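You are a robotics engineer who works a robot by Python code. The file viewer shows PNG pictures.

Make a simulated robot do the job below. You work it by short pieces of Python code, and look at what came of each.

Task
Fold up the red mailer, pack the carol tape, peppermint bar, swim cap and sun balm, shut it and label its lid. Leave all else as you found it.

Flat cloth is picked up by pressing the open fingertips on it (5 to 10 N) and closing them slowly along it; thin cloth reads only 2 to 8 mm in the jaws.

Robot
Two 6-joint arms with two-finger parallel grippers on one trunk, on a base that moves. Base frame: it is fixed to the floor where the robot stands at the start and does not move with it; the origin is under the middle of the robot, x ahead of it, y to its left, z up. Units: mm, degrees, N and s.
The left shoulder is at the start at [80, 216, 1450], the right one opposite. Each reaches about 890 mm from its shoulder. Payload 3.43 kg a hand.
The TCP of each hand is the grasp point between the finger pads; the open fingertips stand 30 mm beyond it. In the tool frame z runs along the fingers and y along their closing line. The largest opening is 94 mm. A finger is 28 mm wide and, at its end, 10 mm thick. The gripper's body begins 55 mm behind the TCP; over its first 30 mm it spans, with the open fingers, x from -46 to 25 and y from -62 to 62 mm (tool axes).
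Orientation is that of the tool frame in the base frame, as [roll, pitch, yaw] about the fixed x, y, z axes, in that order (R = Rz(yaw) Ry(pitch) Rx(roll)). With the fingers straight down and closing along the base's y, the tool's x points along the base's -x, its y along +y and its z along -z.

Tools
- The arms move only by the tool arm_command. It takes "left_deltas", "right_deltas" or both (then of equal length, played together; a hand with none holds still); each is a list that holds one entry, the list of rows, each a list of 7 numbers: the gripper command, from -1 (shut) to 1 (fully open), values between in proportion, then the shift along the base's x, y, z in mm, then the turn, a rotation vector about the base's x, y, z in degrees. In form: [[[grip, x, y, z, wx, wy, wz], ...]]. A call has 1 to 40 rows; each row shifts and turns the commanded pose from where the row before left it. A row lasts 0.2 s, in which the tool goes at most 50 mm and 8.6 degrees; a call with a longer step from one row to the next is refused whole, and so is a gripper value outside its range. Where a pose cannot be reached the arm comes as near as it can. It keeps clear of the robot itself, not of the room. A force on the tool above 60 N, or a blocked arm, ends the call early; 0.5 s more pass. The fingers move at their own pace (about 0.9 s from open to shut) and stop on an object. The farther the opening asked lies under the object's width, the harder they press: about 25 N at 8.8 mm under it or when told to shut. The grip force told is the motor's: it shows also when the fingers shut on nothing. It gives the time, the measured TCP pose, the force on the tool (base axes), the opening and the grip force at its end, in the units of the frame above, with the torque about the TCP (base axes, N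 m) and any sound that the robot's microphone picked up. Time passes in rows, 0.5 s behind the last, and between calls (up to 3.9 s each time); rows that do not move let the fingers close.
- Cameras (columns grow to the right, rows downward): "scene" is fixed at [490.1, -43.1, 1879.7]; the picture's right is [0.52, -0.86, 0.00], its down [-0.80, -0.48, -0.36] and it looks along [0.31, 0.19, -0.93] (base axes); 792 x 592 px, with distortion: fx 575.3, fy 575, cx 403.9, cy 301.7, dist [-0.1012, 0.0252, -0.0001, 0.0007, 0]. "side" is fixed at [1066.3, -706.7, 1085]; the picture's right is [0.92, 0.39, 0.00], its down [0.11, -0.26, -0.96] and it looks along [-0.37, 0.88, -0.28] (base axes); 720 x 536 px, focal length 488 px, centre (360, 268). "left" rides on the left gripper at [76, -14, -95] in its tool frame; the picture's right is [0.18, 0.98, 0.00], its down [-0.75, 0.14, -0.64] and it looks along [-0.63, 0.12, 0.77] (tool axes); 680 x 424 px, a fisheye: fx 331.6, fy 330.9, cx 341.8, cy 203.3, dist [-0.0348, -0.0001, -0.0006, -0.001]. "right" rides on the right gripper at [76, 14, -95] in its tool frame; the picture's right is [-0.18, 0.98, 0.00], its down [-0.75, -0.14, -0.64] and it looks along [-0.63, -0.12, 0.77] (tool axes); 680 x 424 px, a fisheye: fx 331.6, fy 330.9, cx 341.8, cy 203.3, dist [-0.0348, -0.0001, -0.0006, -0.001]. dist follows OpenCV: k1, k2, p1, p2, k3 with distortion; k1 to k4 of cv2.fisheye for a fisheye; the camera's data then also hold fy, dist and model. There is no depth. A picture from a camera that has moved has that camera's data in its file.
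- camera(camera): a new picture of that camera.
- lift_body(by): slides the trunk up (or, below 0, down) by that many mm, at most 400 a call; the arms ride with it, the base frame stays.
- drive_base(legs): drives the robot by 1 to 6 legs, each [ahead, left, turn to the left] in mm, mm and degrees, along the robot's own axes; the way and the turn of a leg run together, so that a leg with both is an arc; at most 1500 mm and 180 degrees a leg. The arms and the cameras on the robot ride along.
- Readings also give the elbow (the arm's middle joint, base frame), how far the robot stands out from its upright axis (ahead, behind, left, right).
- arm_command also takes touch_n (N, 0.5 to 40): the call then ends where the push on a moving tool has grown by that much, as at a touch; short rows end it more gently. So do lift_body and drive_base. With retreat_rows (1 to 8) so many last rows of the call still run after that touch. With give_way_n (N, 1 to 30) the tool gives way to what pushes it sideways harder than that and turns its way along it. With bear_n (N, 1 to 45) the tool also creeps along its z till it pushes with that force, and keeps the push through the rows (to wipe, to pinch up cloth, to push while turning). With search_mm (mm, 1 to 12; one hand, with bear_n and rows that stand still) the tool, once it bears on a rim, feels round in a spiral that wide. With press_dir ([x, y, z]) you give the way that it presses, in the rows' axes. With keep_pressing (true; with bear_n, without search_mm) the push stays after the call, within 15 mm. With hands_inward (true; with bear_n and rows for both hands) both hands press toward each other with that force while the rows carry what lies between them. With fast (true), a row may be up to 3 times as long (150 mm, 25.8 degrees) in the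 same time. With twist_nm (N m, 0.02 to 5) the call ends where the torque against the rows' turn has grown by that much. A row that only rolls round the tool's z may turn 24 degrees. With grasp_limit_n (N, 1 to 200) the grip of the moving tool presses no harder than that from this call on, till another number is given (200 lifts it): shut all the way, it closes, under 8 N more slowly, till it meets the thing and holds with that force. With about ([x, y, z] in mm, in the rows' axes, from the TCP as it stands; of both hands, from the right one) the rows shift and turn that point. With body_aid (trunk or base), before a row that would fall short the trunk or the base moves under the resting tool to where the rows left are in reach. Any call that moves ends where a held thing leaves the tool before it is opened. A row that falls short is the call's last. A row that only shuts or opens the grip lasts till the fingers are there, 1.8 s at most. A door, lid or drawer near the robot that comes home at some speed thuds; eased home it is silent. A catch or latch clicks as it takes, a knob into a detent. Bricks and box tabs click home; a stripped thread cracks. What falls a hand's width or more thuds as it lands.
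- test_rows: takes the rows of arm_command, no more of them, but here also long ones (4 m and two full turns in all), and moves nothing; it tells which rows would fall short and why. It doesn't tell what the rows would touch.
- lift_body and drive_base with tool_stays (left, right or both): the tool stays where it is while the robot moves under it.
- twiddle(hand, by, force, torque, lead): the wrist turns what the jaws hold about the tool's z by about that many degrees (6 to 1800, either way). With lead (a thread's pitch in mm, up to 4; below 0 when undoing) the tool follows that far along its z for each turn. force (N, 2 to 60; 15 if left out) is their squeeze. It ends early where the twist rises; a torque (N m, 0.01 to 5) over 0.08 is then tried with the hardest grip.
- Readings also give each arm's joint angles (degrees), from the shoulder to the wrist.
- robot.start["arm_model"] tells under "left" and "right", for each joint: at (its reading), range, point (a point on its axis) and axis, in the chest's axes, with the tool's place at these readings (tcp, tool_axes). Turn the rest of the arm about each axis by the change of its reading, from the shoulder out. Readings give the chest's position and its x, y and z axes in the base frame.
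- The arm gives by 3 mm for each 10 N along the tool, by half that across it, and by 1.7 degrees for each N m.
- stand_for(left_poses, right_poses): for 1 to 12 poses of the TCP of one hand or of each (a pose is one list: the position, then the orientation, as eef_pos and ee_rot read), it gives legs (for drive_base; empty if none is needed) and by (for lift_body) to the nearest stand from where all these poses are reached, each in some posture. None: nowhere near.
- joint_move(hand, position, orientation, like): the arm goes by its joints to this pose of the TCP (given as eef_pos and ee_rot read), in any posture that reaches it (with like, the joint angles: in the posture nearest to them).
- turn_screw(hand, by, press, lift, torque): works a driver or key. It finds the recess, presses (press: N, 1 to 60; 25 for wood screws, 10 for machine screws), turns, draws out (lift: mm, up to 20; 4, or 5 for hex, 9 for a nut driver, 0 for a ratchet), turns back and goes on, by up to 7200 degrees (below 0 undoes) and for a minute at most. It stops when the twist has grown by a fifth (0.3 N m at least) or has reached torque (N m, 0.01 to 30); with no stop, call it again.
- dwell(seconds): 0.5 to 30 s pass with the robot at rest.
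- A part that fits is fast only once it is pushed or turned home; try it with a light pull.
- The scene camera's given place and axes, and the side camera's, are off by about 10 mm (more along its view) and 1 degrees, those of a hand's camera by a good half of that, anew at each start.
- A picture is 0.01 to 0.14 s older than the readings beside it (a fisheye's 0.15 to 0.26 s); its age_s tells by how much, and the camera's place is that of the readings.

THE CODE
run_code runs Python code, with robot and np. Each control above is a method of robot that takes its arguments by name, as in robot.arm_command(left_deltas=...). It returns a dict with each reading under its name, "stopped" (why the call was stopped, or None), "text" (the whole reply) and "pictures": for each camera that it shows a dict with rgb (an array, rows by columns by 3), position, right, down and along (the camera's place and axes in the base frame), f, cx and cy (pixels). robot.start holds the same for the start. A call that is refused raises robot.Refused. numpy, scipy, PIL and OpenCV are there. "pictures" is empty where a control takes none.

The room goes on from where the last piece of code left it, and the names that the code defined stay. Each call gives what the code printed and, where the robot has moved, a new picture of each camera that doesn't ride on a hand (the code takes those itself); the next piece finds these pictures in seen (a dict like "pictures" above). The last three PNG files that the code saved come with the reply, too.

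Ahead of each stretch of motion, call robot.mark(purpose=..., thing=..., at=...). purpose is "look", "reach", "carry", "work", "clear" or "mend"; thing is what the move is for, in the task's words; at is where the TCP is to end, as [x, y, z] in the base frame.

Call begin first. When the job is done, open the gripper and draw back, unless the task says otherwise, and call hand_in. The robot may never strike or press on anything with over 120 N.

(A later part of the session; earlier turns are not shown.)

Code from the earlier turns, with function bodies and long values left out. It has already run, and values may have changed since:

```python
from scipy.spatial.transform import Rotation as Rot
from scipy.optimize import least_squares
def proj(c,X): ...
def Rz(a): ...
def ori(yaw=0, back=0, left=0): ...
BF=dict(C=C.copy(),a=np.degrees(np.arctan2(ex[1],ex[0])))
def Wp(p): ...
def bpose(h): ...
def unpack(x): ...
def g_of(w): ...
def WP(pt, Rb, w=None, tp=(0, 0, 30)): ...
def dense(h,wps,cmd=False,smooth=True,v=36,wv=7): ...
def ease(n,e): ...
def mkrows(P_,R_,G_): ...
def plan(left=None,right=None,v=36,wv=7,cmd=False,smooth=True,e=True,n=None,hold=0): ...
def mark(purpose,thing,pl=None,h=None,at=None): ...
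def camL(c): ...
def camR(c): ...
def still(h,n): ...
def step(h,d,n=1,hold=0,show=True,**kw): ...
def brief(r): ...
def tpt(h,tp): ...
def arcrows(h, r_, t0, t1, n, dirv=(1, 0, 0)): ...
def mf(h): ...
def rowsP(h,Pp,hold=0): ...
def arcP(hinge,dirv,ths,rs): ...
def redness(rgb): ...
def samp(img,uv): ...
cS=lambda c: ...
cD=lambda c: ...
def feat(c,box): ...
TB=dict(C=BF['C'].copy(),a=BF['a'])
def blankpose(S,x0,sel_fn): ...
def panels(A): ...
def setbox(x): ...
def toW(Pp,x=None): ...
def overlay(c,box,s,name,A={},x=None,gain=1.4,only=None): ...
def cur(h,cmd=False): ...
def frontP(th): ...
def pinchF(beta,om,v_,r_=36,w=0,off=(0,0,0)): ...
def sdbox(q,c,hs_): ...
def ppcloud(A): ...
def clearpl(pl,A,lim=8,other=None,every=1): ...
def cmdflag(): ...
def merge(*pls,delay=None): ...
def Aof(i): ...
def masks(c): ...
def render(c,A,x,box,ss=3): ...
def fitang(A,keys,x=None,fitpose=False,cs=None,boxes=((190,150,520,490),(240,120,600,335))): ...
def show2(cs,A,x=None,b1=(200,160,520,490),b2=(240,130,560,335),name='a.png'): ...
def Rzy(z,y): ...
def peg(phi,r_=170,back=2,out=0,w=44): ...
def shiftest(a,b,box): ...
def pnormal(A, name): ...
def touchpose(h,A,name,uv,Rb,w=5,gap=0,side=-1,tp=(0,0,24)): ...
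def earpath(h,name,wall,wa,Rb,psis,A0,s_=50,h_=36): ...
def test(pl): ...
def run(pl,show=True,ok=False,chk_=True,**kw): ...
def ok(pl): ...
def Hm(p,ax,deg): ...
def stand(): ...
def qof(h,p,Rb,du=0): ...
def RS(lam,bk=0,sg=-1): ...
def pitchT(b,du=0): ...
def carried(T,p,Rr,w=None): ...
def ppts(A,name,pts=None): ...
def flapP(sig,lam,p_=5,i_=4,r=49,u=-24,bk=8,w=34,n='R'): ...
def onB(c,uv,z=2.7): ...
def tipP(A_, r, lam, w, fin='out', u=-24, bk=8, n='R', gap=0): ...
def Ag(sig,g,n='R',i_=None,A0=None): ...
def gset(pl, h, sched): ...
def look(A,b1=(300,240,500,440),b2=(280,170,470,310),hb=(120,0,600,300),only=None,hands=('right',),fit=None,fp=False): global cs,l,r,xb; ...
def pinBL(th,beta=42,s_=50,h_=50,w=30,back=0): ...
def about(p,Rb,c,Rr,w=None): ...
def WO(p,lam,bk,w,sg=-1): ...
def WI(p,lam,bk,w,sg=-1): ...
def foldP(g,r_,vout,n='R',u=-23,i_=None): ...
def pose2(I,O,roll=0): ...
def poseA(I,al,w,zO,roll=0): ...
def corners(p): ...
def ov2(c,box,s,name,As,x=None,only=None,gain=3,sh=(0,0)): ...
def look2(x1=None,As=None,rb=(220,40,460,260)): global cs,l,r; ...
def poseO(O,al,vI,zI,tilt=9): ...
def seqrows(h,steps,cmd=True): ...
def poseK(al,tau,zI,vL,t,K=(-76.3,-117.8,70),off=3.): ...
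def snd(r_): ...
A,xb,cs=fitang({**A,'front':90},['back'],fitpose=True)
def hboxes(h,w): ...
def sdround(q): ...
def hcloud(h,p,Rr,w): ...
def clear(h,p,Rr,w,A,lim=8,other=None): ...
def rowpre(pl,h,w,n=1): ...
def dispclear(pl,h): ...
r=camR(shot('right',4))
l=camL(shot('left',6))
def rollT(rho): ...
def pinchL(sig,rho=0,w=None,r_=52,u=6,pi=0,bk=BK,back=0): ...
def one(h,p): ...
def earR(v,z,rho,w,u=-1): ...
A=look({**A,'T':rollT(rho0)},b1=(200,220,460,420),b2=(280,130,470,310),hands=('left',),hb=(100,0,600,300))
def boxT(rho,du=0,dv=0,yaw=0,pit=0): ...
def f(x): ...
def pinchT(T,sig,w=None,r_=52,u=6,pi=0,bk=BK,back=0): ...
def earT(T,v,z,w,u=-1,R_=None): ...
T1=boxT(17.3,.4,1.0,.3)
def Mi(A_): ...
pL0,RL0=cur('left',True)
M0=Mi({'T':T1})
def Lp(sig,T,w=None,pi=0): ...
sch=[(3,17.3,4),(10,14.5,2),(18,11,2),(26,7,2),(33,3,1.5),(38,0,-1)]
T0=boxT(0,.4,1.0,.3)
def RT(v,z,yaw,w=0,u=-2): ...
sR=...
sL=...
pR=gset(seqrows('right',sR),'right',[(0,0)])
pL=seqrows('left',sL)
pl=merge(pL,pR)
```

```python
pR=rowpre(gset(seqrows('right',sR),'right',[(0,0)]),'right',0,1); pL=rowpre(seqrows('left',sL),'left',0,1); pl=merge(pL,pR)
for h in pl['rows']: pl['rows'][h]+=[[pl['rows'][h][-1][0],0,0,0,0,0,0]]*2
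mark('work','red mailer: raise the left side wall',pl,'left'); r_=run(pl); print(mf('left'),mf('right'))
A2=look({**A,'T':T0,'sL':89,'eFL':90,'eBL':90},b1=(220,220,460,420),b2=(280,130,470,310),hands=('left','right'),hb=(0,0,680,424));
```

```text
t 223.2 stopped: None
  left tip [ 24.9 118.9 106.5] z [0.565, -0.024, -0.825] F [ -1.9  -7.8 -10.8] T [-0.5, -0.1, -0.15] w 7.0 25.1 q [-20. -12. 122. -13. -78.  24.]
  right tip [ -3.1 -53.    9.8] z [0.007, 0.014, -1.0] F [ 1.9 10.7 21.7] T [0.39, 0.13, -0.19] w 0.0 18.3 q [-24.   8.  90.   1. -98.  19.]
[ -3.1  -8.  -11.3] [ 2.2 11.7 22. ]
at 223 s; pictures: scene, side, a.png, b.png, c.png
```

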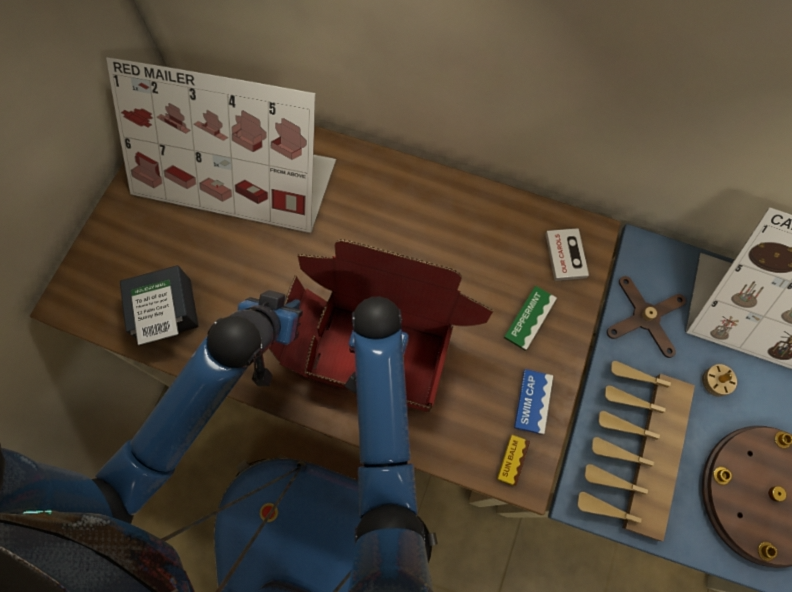

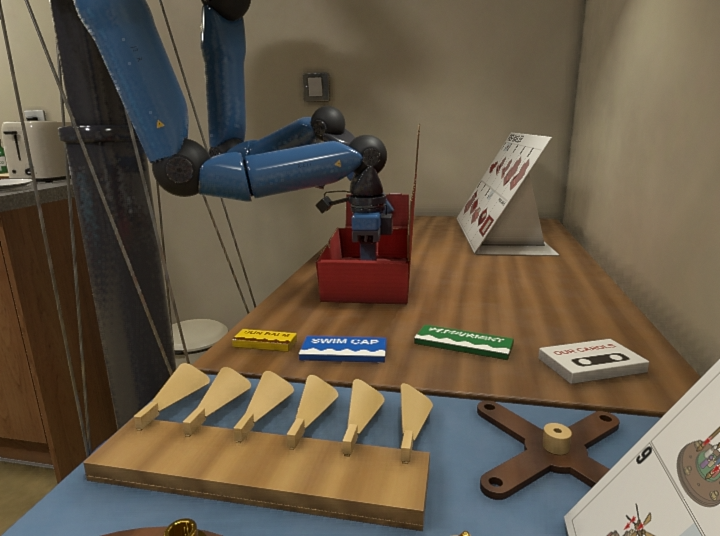

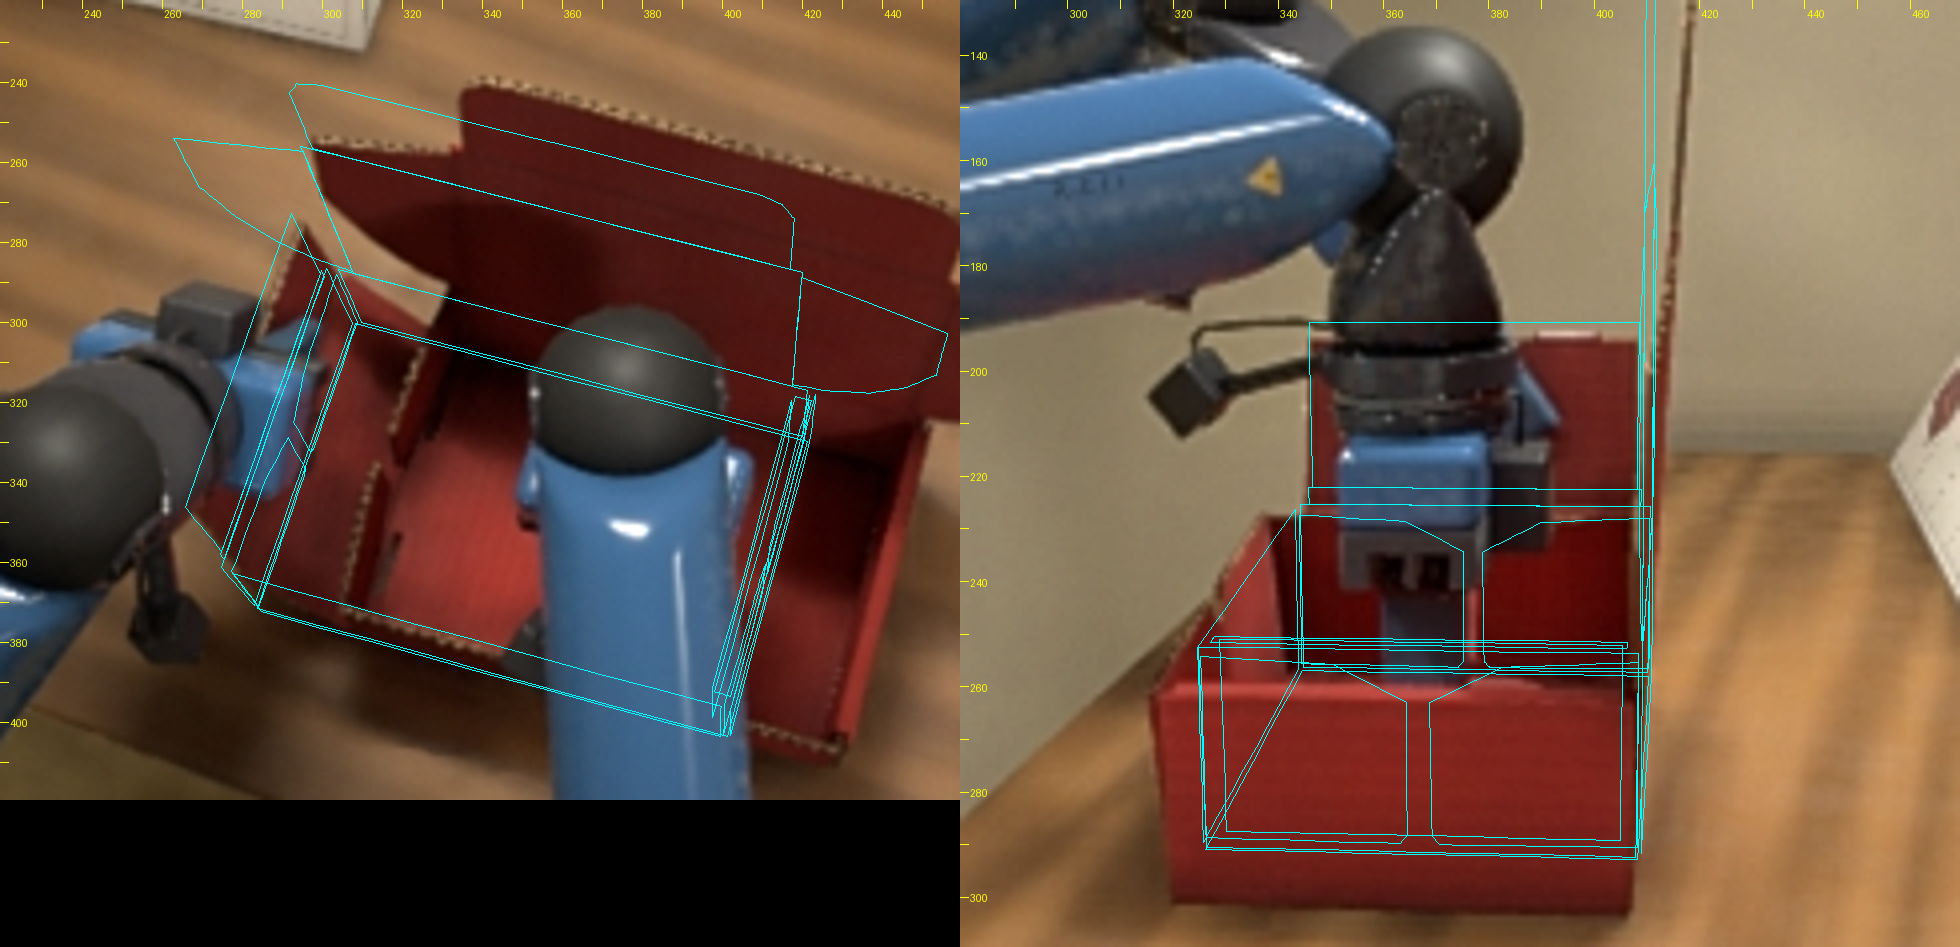

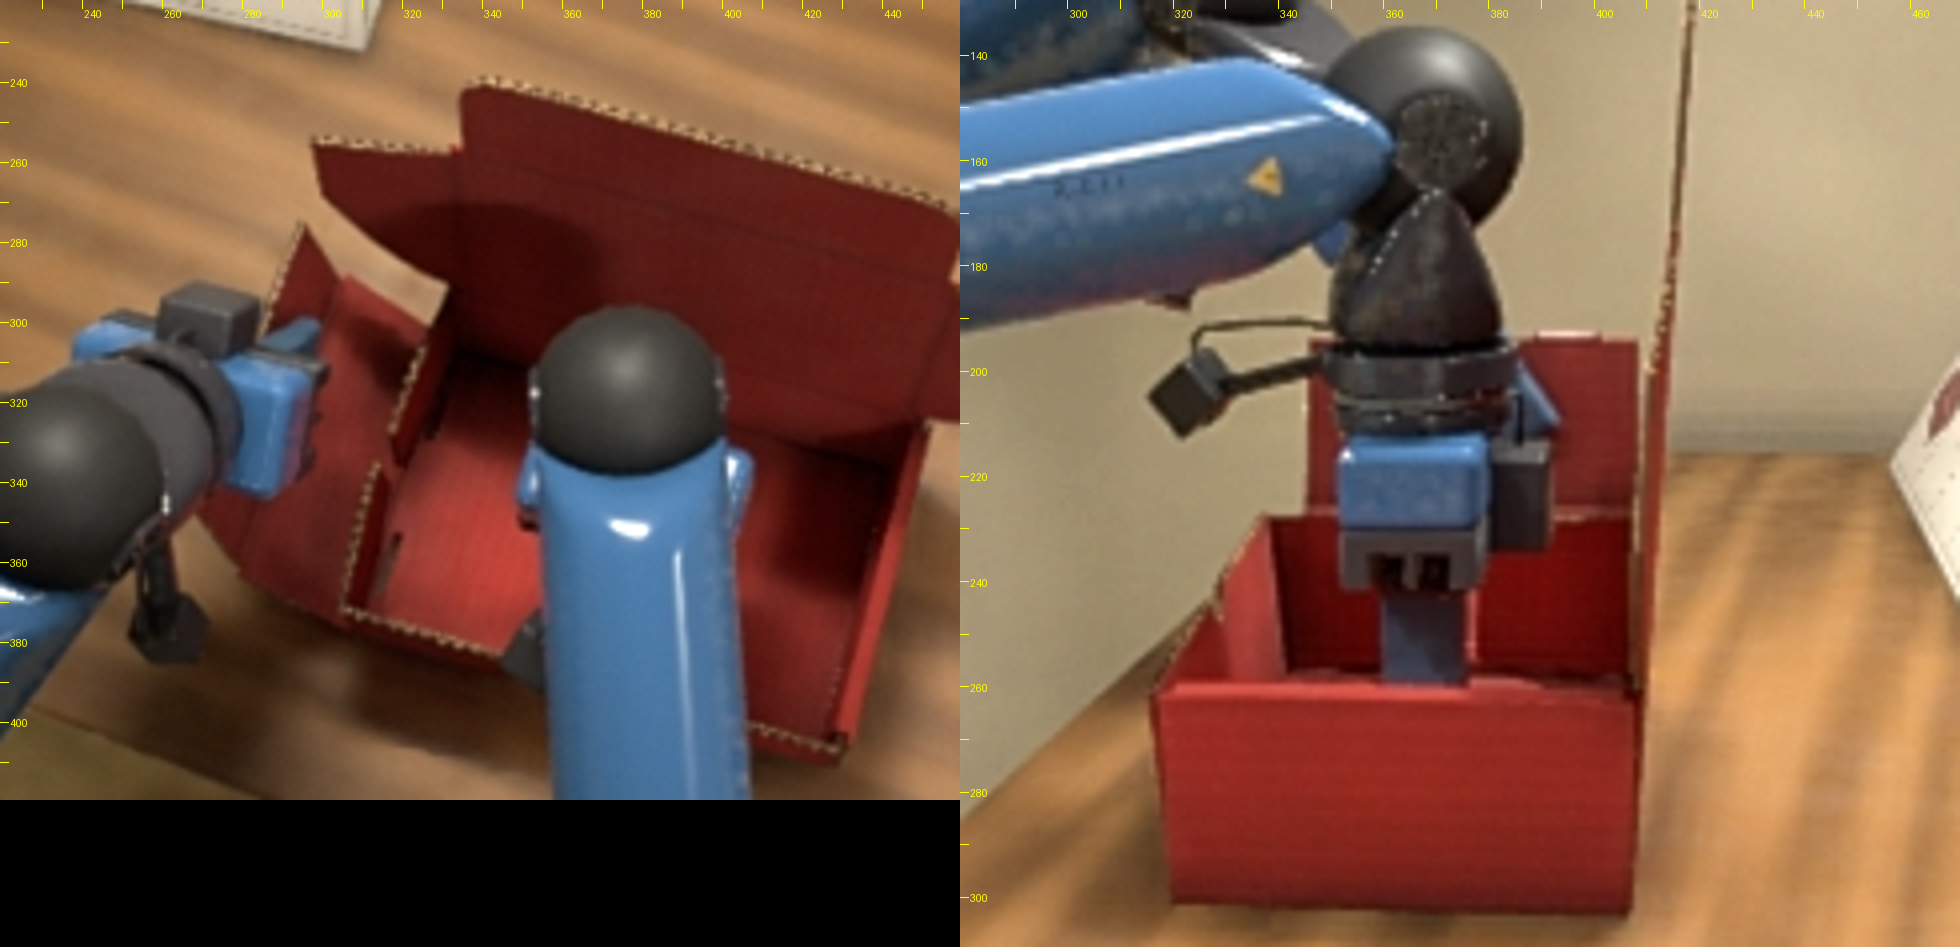

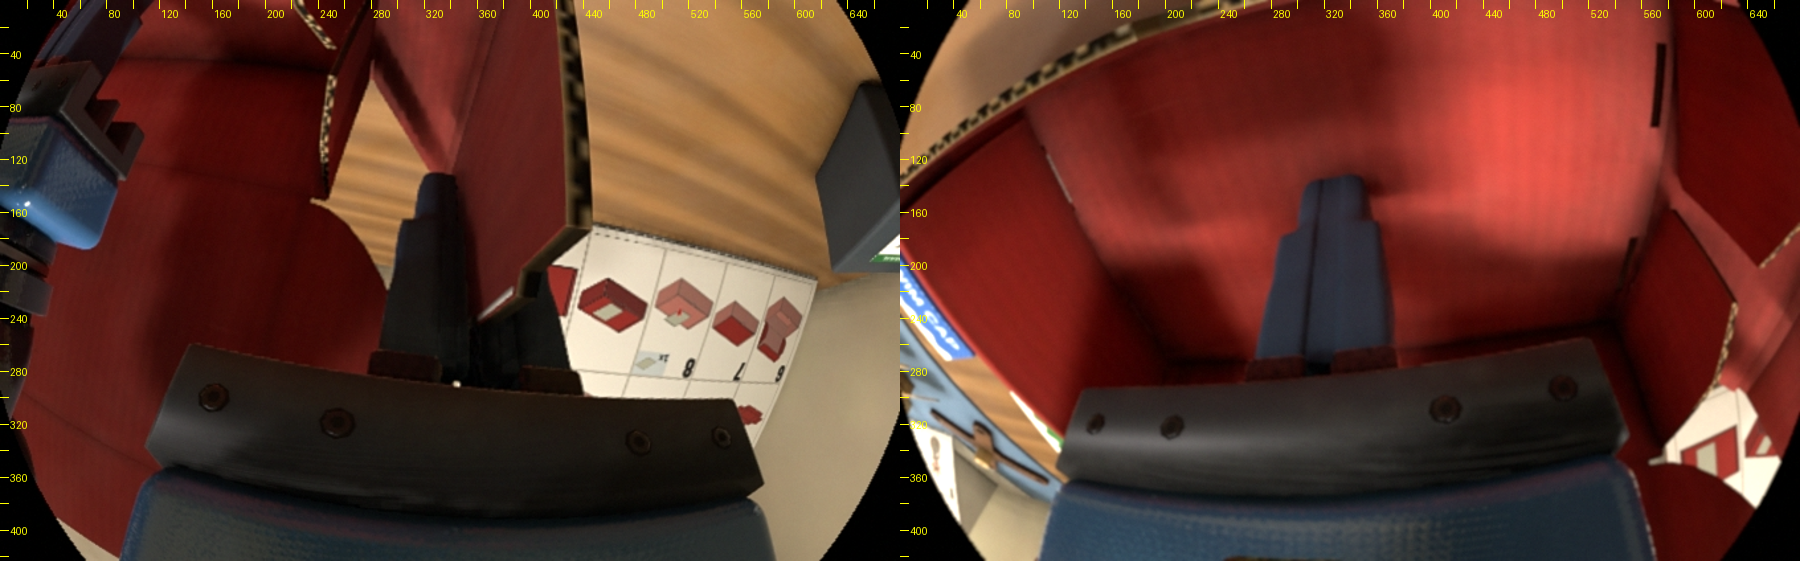

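```python
sc=lambda x,y:(x/4+219.5,y/4+219.5); sd=lambda x,y:((x-960)/5.263+279.5,y/5.263+129.5); hc=lambda x,y:(x/1.3235-.5,y/1.3235-.5); hr=lambda x,y:hc(x-900,y)
obs=[(cs[0],'wL',(268.5,171.5),sc(313,140)),(cs[0],'back',(149.5,115.5),sc(449,284)),(cs[0],'front',(-148.7,115.5),sc(343,612)),(cs[0],'front',(-148.7,-115.5),sc(842,745)),(cs[0],'sL',(76,192),sc(345,276)),(cs[0],'iL',(70.3,266.7),sc(305,226)),
 (cs[1],'sR',(-76,-118.5),sd(1174,899)),(cs[1],'sR',(76,-118.5),sd(1630,908)),(cs[0],'wR',(152,-108),sc(912,418)),
 (r,'base',(-53,112.5),hr(1661,44)),(r,'base',(-28,112.5),hr(1655,127)),(r,'base',(28,112.5),hr(1634,238)),(l,'sL',(76,192),hc(447,176))]
obs.pop(8)
pL1,RL1=bpose('left')
def st(x): return {**A,'T':boxT(x[0],x[1],x[2],x[3]),'sL':x[4],'pL':x[5],'iL':x[6],'front':x[7],'back':x[8],'eFL':85,'eBL':85}
def f(x):
    A_=st(x); p,R_,_=carried(Mi(A_)@np.linalg.inv(M0),pL0,RL0)
    return np.concatenate([(proj(c,[Wp(ppts(A_,n,[uv])[0])])[0]-px)*(1 if c in cs else .35) for c,n,uv,px in [(o if o[0] is cs[0] or o[0] is cs[1] else o) for o in obs] for cs_ in [0]]+[(p-pL1)*.5,Rot.from_matrix(R_@RL1.T).as_rotvec(degrees=True)]) if False else np.concatenate([(proj(c,[Wp(ppts(A_,n,[uv])[0])])[0]-px)*(.35 if c.get('model')=='fisheye' else 1) for c,n,uv,px in obs]+[(p-pL1)*.5,Rot.from_matrix(R_@RL1.T).as_rotvec(degrees=True),[.03*(x[6]-8)]])
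s_=least_squares(f,[3,0,-55,0,45,35,8,87,87]); print(s_.x.round(1),s_.fun.round(1)); A2=st(s_.x); xs=s_.x
ov2(l,(200,0,480,220),5,'a.png',[A2],None,['sL','pL','iL','eBL','eFL'],gain=2.5)
ov2(r,(420,0,680,300),4,'b.png',[A2],None,['sL','base','eBL','eFL','back'],gain=2.5)
ov2(cs[0],(240,220,500,430),5,'c.png',[A2],None,list(panels(A2)),gain=1.8)
```

```text
[  3.1   0.3 -51.4   0.2  45.6  30.2   9.1  87.4  87.9] [-0.1  0.1  0.6 -0.2  0.1 -1.  -0.2  0.9 -1.1  0.2 -0.6 -0.5  0.5  0.   0.2  0.6 -0.5  1.  -0.2 -3.4 -0.6  0.3  0.4  2.5  0.7 -0.9 -0.8  0.1  0.1 -0.1  0. ]
at 223 s; pictures: a.png, b.png, c.png
```

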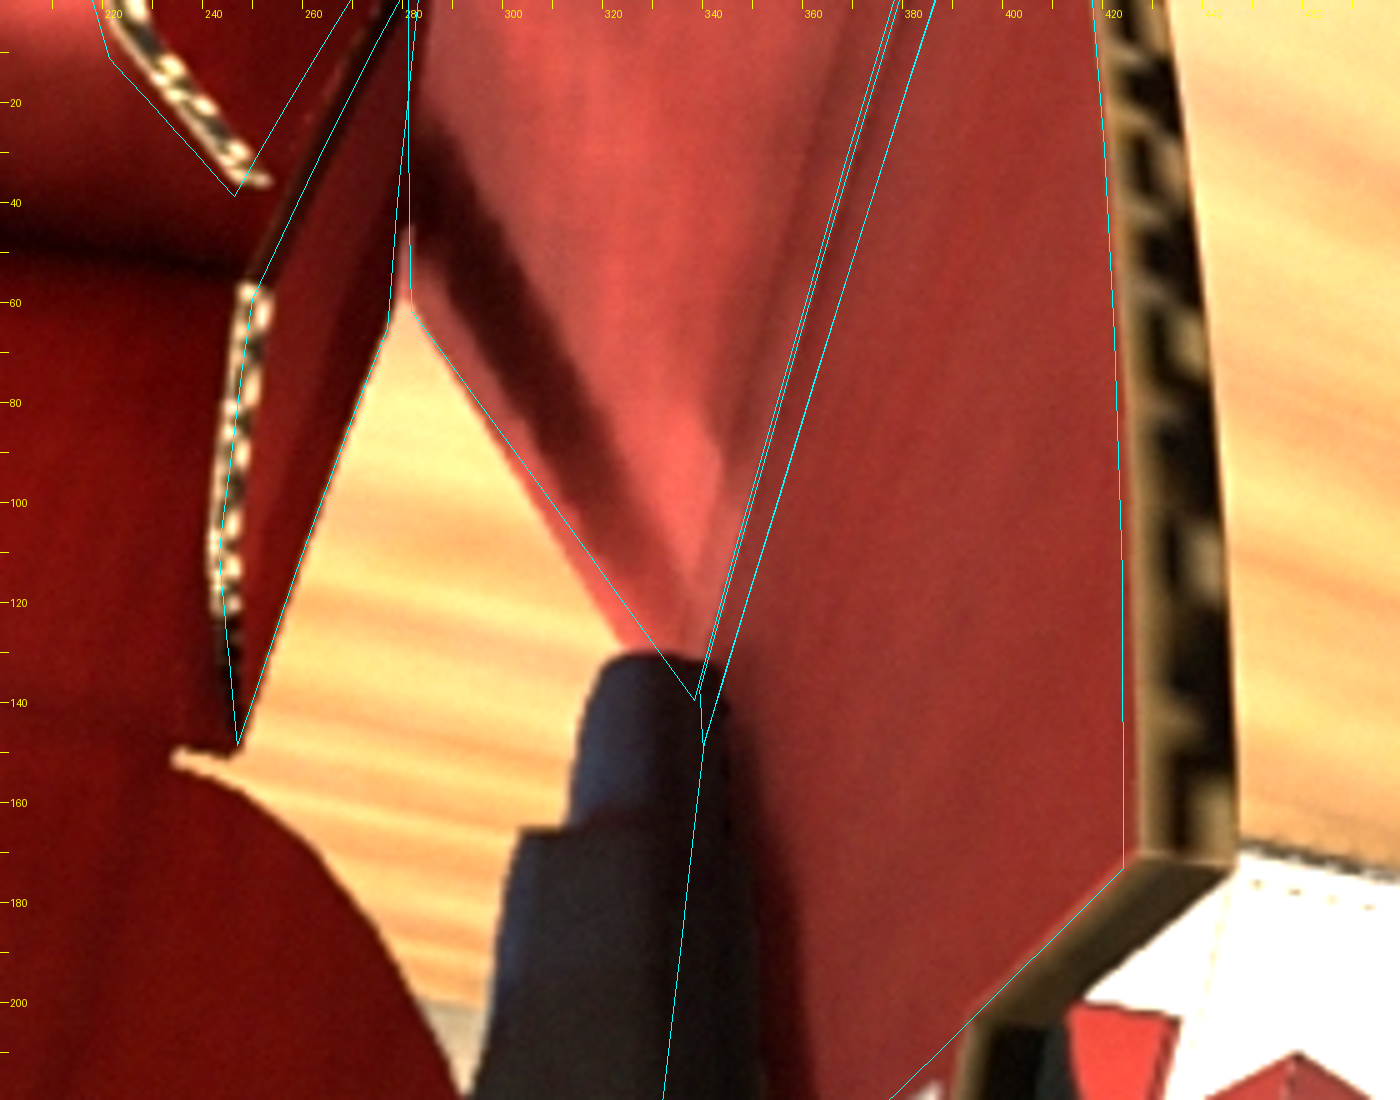

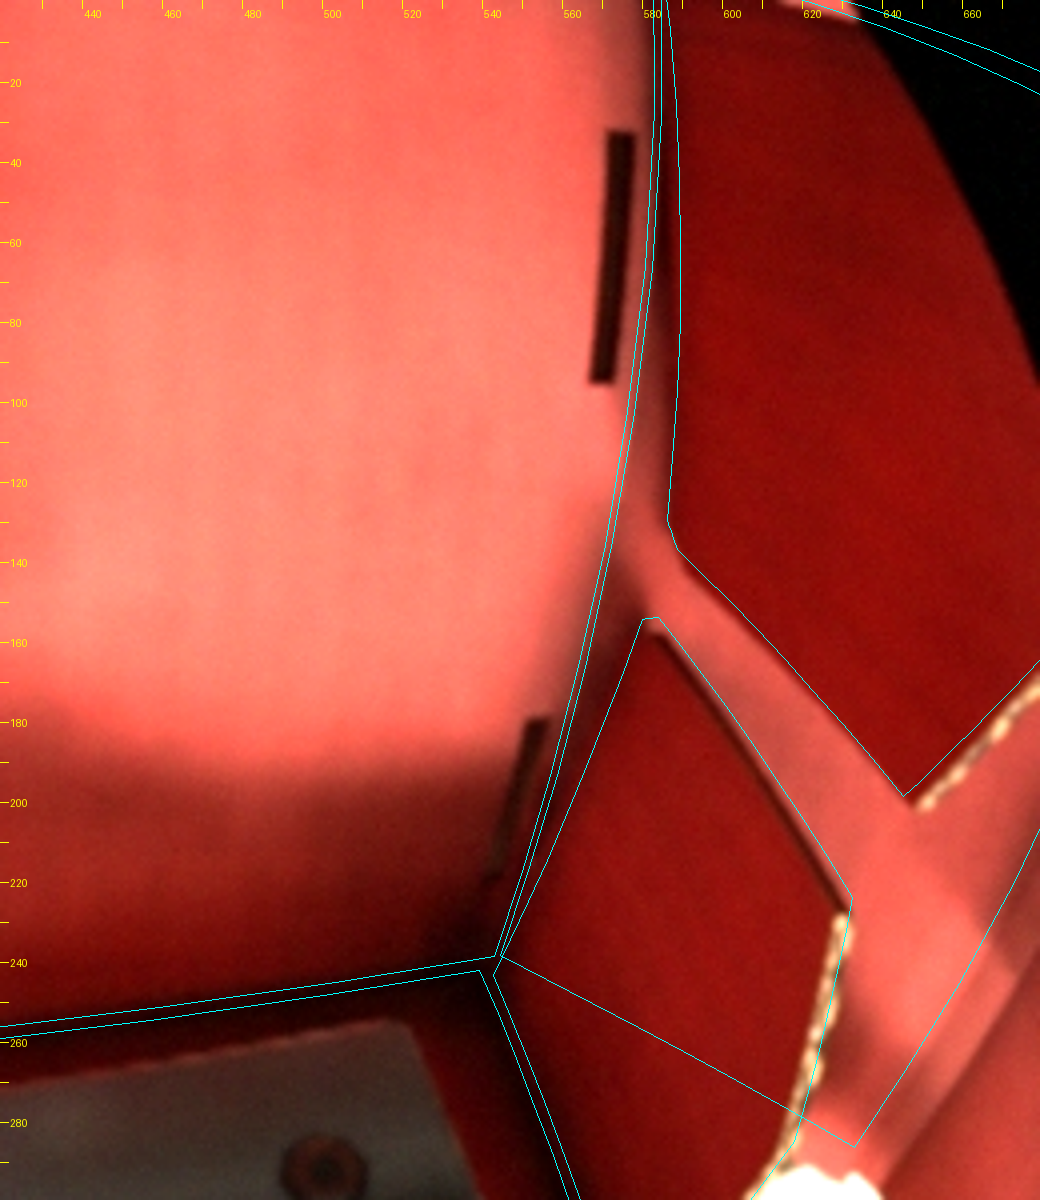

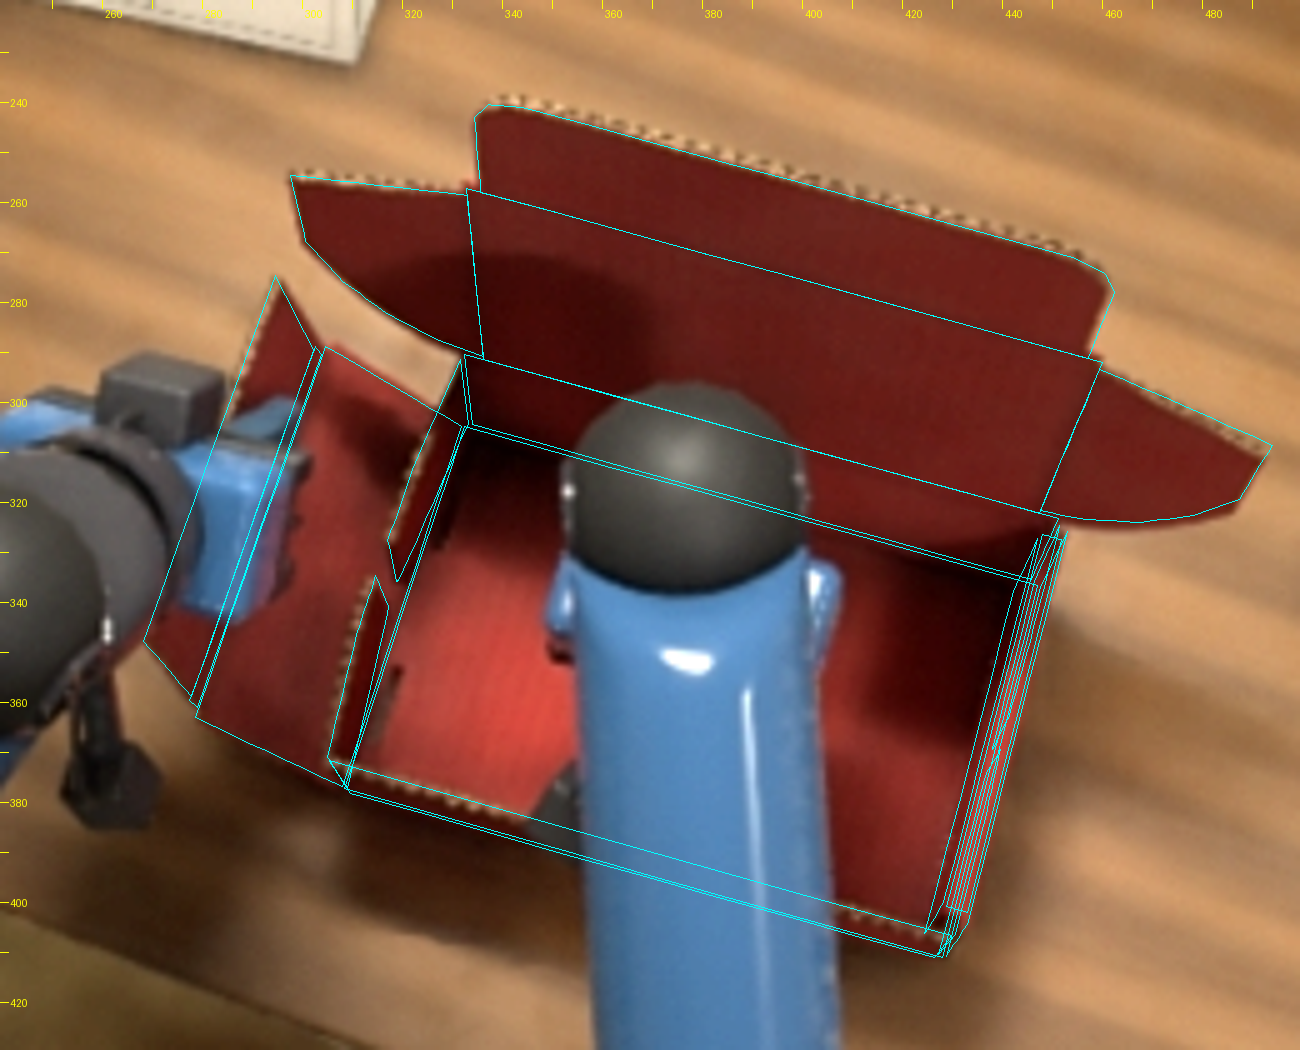

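```python
Tn=boxT(0,xs[1],xs[2]-.5,xs[3])
M1=Mi(A2)  # inner wall now; keep the measured hold on it
def Lq(A_,w=None): return carried(Mi(A_)@np.linalg.inv(M1),pL1,RL1,w)
pm,Rm=bpose('right'); tm=pm+30*Rm[:,2]; print(tm)
def leanR(lam,z): return WP((tm[0]-1,tm[1]-9,z),ori(0,0,-lam),0,(0,-9,30))
sR=[(leanR(0,-2),2),(leanR(27,-3),6)]
sL=[(Lq({'T':Tn,'sL':52,'pL':30,'iL':5}),2),(Lq({'T':Tn,'sL':64,'pL':21,'iL':3}),2),(Lq({'T':Tn,'sL':77,'pL':12,'iL':2}),2),(Lq({'T':Tn,'sL':89,'pL':4,'iL':1}),3)]
pl=merge(seqrows('left',sL),seqrows('right',sR))
for h in pl['rows']: pl['rows'][h]+=[[pl['rows'][h][-1][0],0,0,0,0,0,0]]*2
print(ok(pl)); clearpl(dict(sm=pl['sm']),None,40,every=1); print([(p+30*R_[:,2]).round(0).tolist() for p,R_ in zip(*pl['sm']['left'][:2])])
print(clear('right',*leanR(27,2.5)[:2],5,{**A,'T':Tn,'sL':90,'pL':80,'iL':5,'eFL':88,'eBL':88},30))
```

```text
[ -3.1 -53.    9.8]
True
right 0 [ -5. -59.  -3.] [(-3, 'tip+', 'table')]
right 1 [ -5. -56.  -2.] [(-2, 'tip+', 'table')]
right 2 [ -4. -53.  -2.] [(-2, 'tip+', 'table')]
right 3 [ -4. -53.  -2.] [(-3, 'tip-', 'table')]
right 4 [ -4. -53.  -2.] [(-4, 'tip-', 'table')]
right 5 [ -4. -53.  -1.] [(-4, 'tip-', 'table')]
right 6 [ -4. -53.  -1.] [(-5, 'tip-', 'table')]
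right 7 [ -4. -54.   0.] [(-5, 'tip-', 'table')]
right 8 [ -4. -54.   1.] [(-5, 'tip-', 'table')]
right 9 [ -4. -54.   1.] [(-5, 'tip-', 'table')]
[[26.0, 121.0, 110.0], [26.0, 118.0, 103.0], [25.0, 116.0, 96.0], [25.0, 109.0, 100.0], [25.0, 102.0, 104.0], [25.0, 93.0, 107.0], [25.0, 84.0, 110.0], [25.0, 78.0, 111.0], [25.0, 73.0, 111.0], [25.0, 67.0, 112.0]]
[(-2, 'tip-', 'base'), (1, 'tip-', 'table'), (12, 'body', 'iR'), (13, 'body', 'pR'), (22, 'body', 'eFR'), (22, 'body', 'sR'), (23, 'body', 'eBR')]
at 223 s; pictures: scene, side
```

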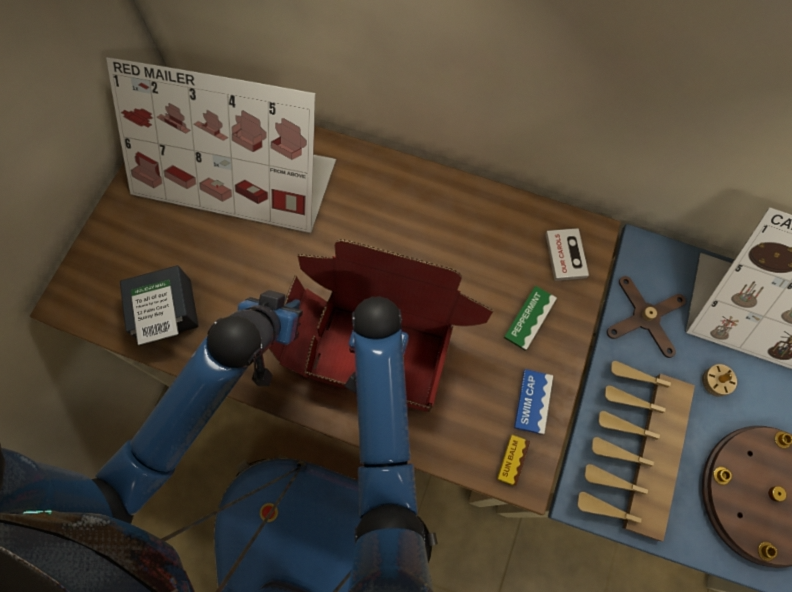

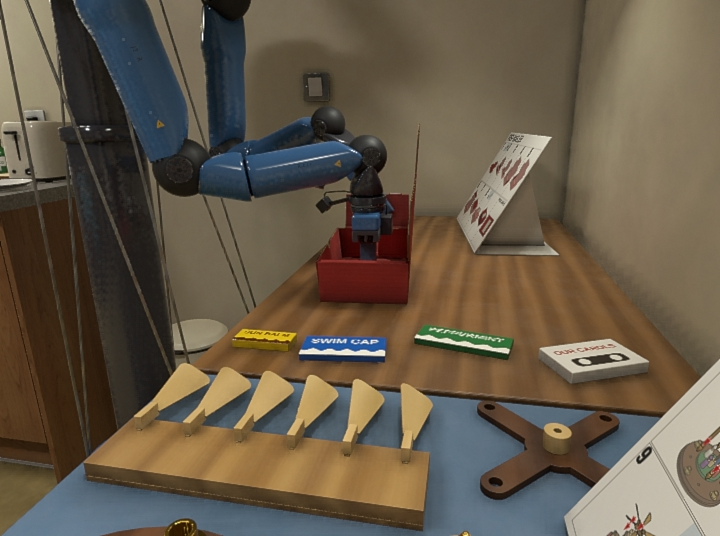

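```python
sL=[(Lq({'T':Tn,'sL':60,'pL':25,'iL':3}),3),(Lq({'T':Tn,'sL':75,'pL':12,'iL':1.5}),2),(Lq({'T':Tn,'sL':89.5,'pL':0,'iL':0}),3)]
sR=[(leanR(0,-2),2),(leanR(27,-2.5),6)]
pl=merge(seqrows('left',sL),seqrows('right',sR))
for h in pl['rows']: pl['rows'][h]+=[[pl['rows'][h][-1][0],0,0,0,0,0,0]]*2
mark('work','red mailer: raise the left side wall',pl,'left'); r_=run(pl); print(mf('left'),mf('right'))
c_=Wp(Tn[:3,3]); x_=Rz(-TB['a'])@(c_-TB['C']); setbox([x_[0],x_[1],BF['x'][2]+xs[3]]); print(BF['x'])
A={**A,'sL':89.5,'eFL':88,'eBL':88,'front':88,'back':88}
A=look(A,b1=(250,220,490,420),b2=(280,130,470,310),hands=('left','right'),hb=(0,0,680,424),fit=['front','back'],fp=True);
```

```text
t 225.3 stopped: None
  left tip [ 25.2  70.3 110.7] z [0.566, -0.001, -0.824] F [-0.5  2.  -2.9] T [0.06, 0.1, -0.04] w 6.6 24.5 q [-30.  -7. 119. -19. -82.  32.]
  right tip [ -4.2 -53.5   6.7] z [0.003, 0.452, -0.892] F [ 1.8 -0.6  8.2] T [-0.0, -0.04, 0.06] w 0.0 18.2 q [ -9.   4.  90.  27. -92.   6.]
[-0.9  1.5 -3.4] [ 1.5 -0.5  8.2]
[-11.  -36.9   4.9]
{'front': 104.7, 'back': 90.4} [-18.8, -17.0, 6.4]
at 225 s; pictures: scene, side, a.png, b.png, c.png
```

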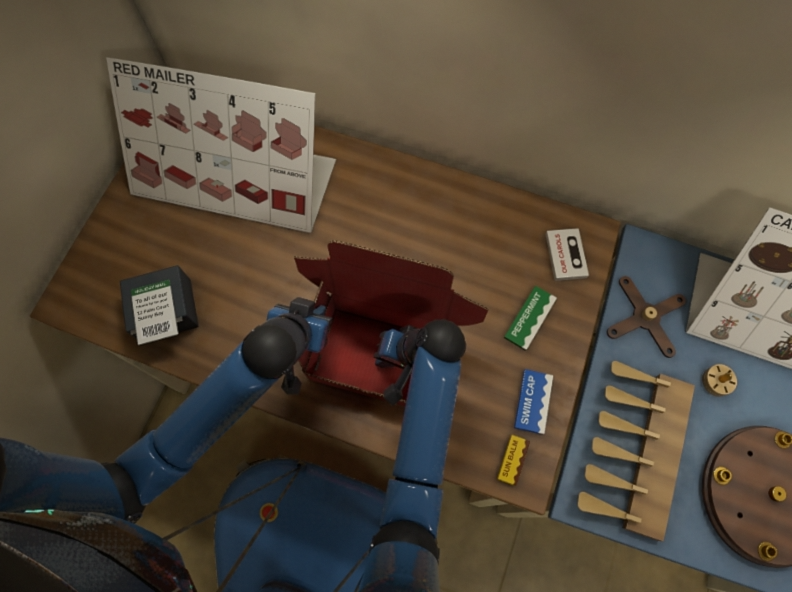

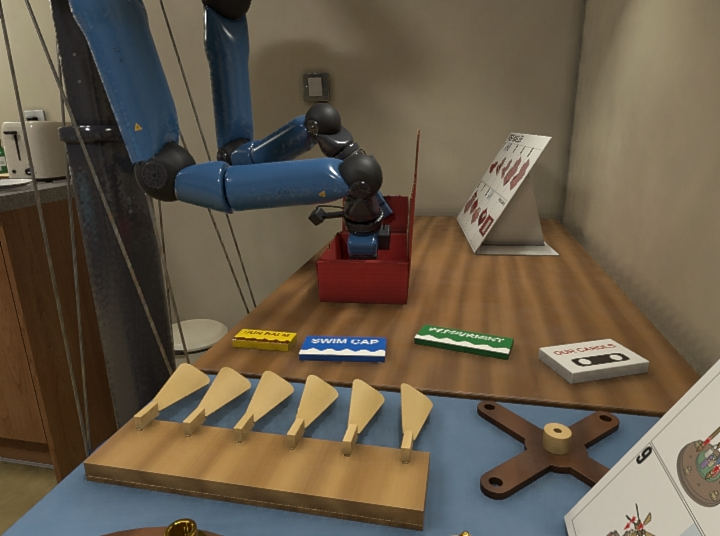

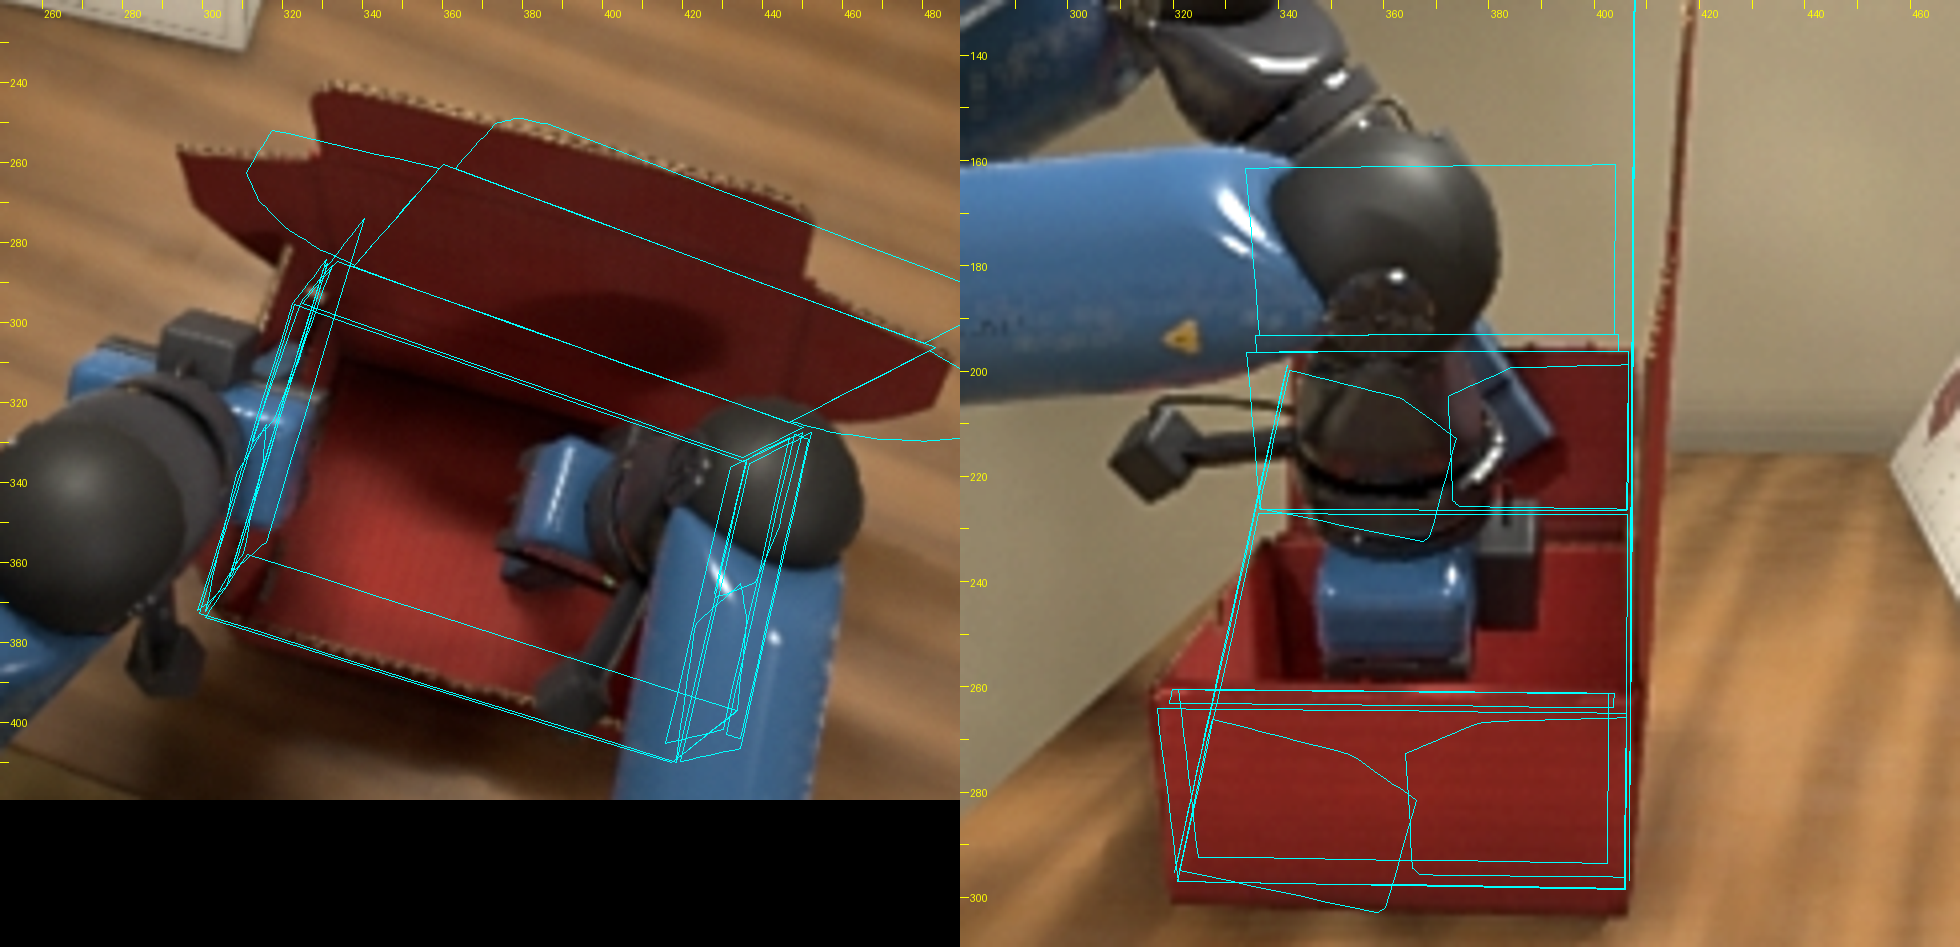

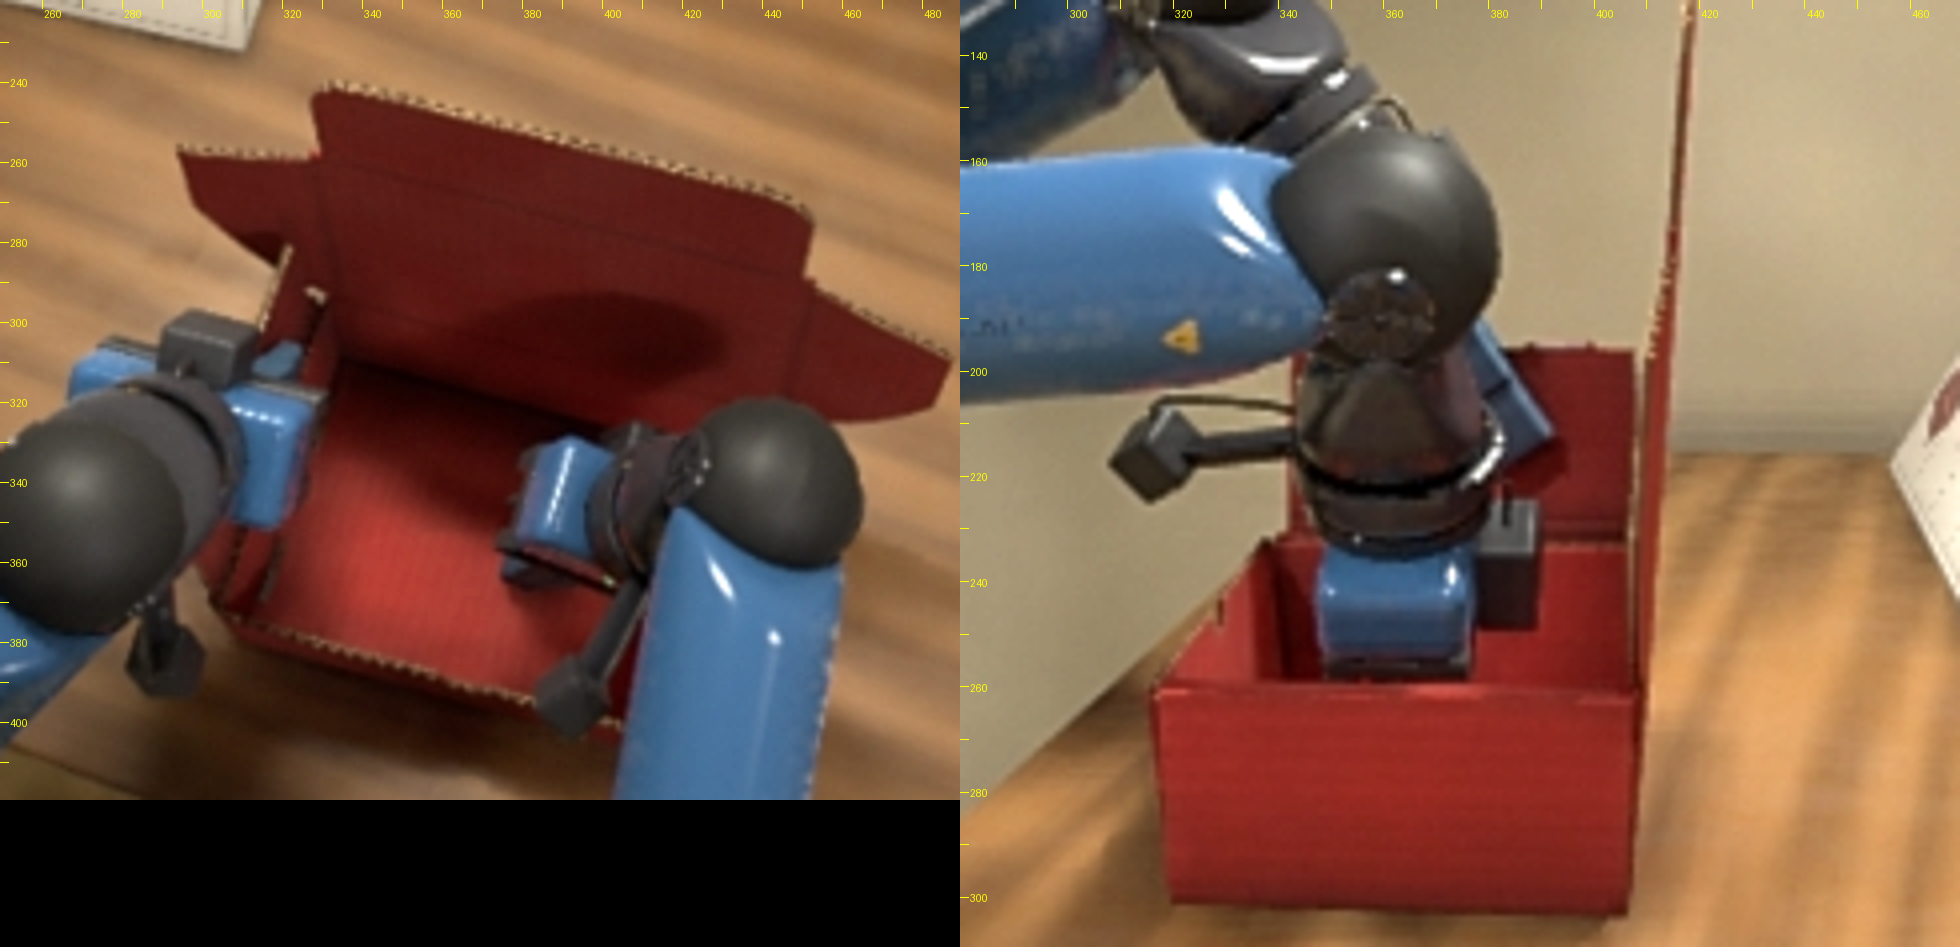

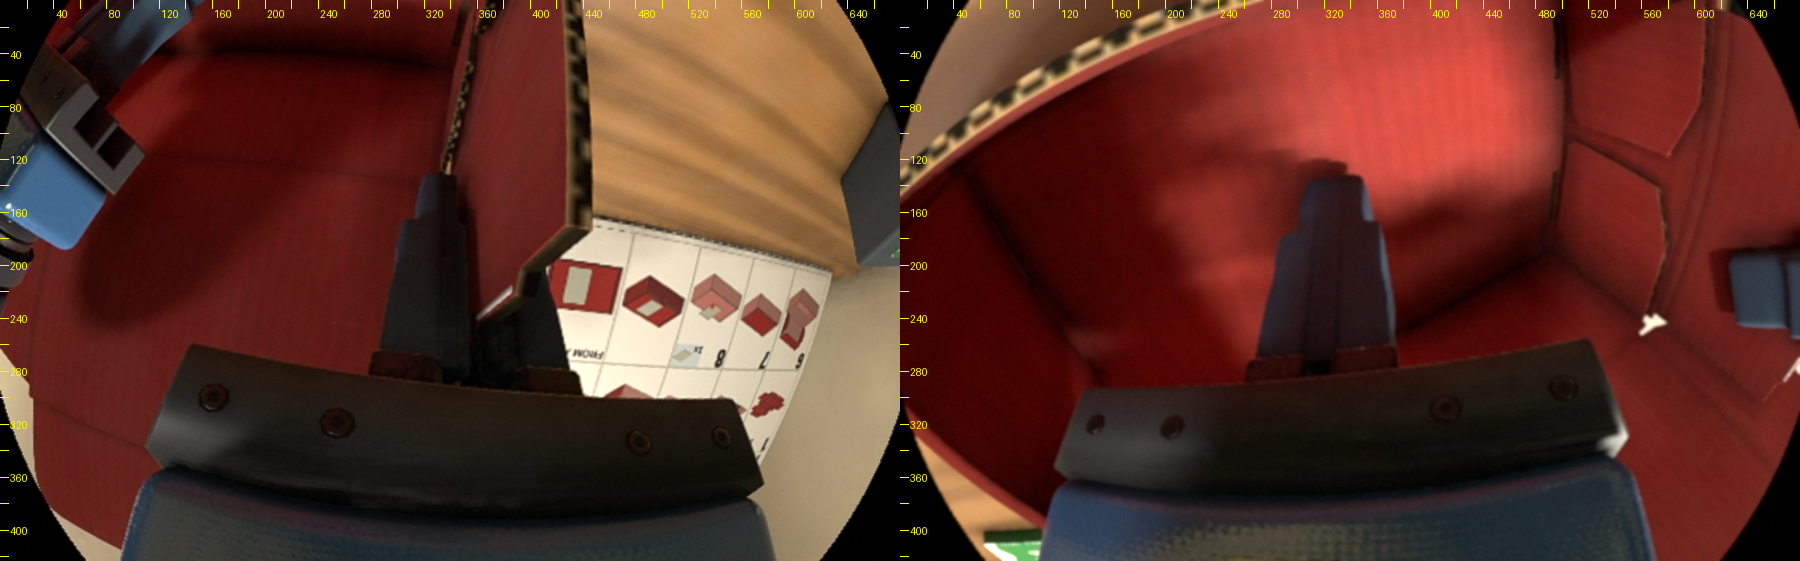

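```python
A={'front':88,'back':88,'lid':0,'eBR':90,'eFR':90,'sR':90,'pR':88,'iR':92,'sL':89,'eFL':88,'eBL':88}
A=look(A,b1=(250,220,490,420),b2=(280,130,470,310),hands=('right',),hb=(400,0,680,300),fit=['back'],fp=True);
print(bpose('left'),tpt('left',(0,0,30)),tpt('right',(0,0,30)))
```

```text
{'back': 88.3} [-11.9, -38.1, 5.0]
(array([  9. , 121.8, 135.4]), array([[-0.8,  0. ,  0.6],
       [ 0. ,  1. , -0. ],
       [-0.6, -0. , -0.8]])) [ 26.  121.7 110.7] [-3.9 -1.9  6.7]
at 225 s; pictures: a.png, b.png, c.png
```

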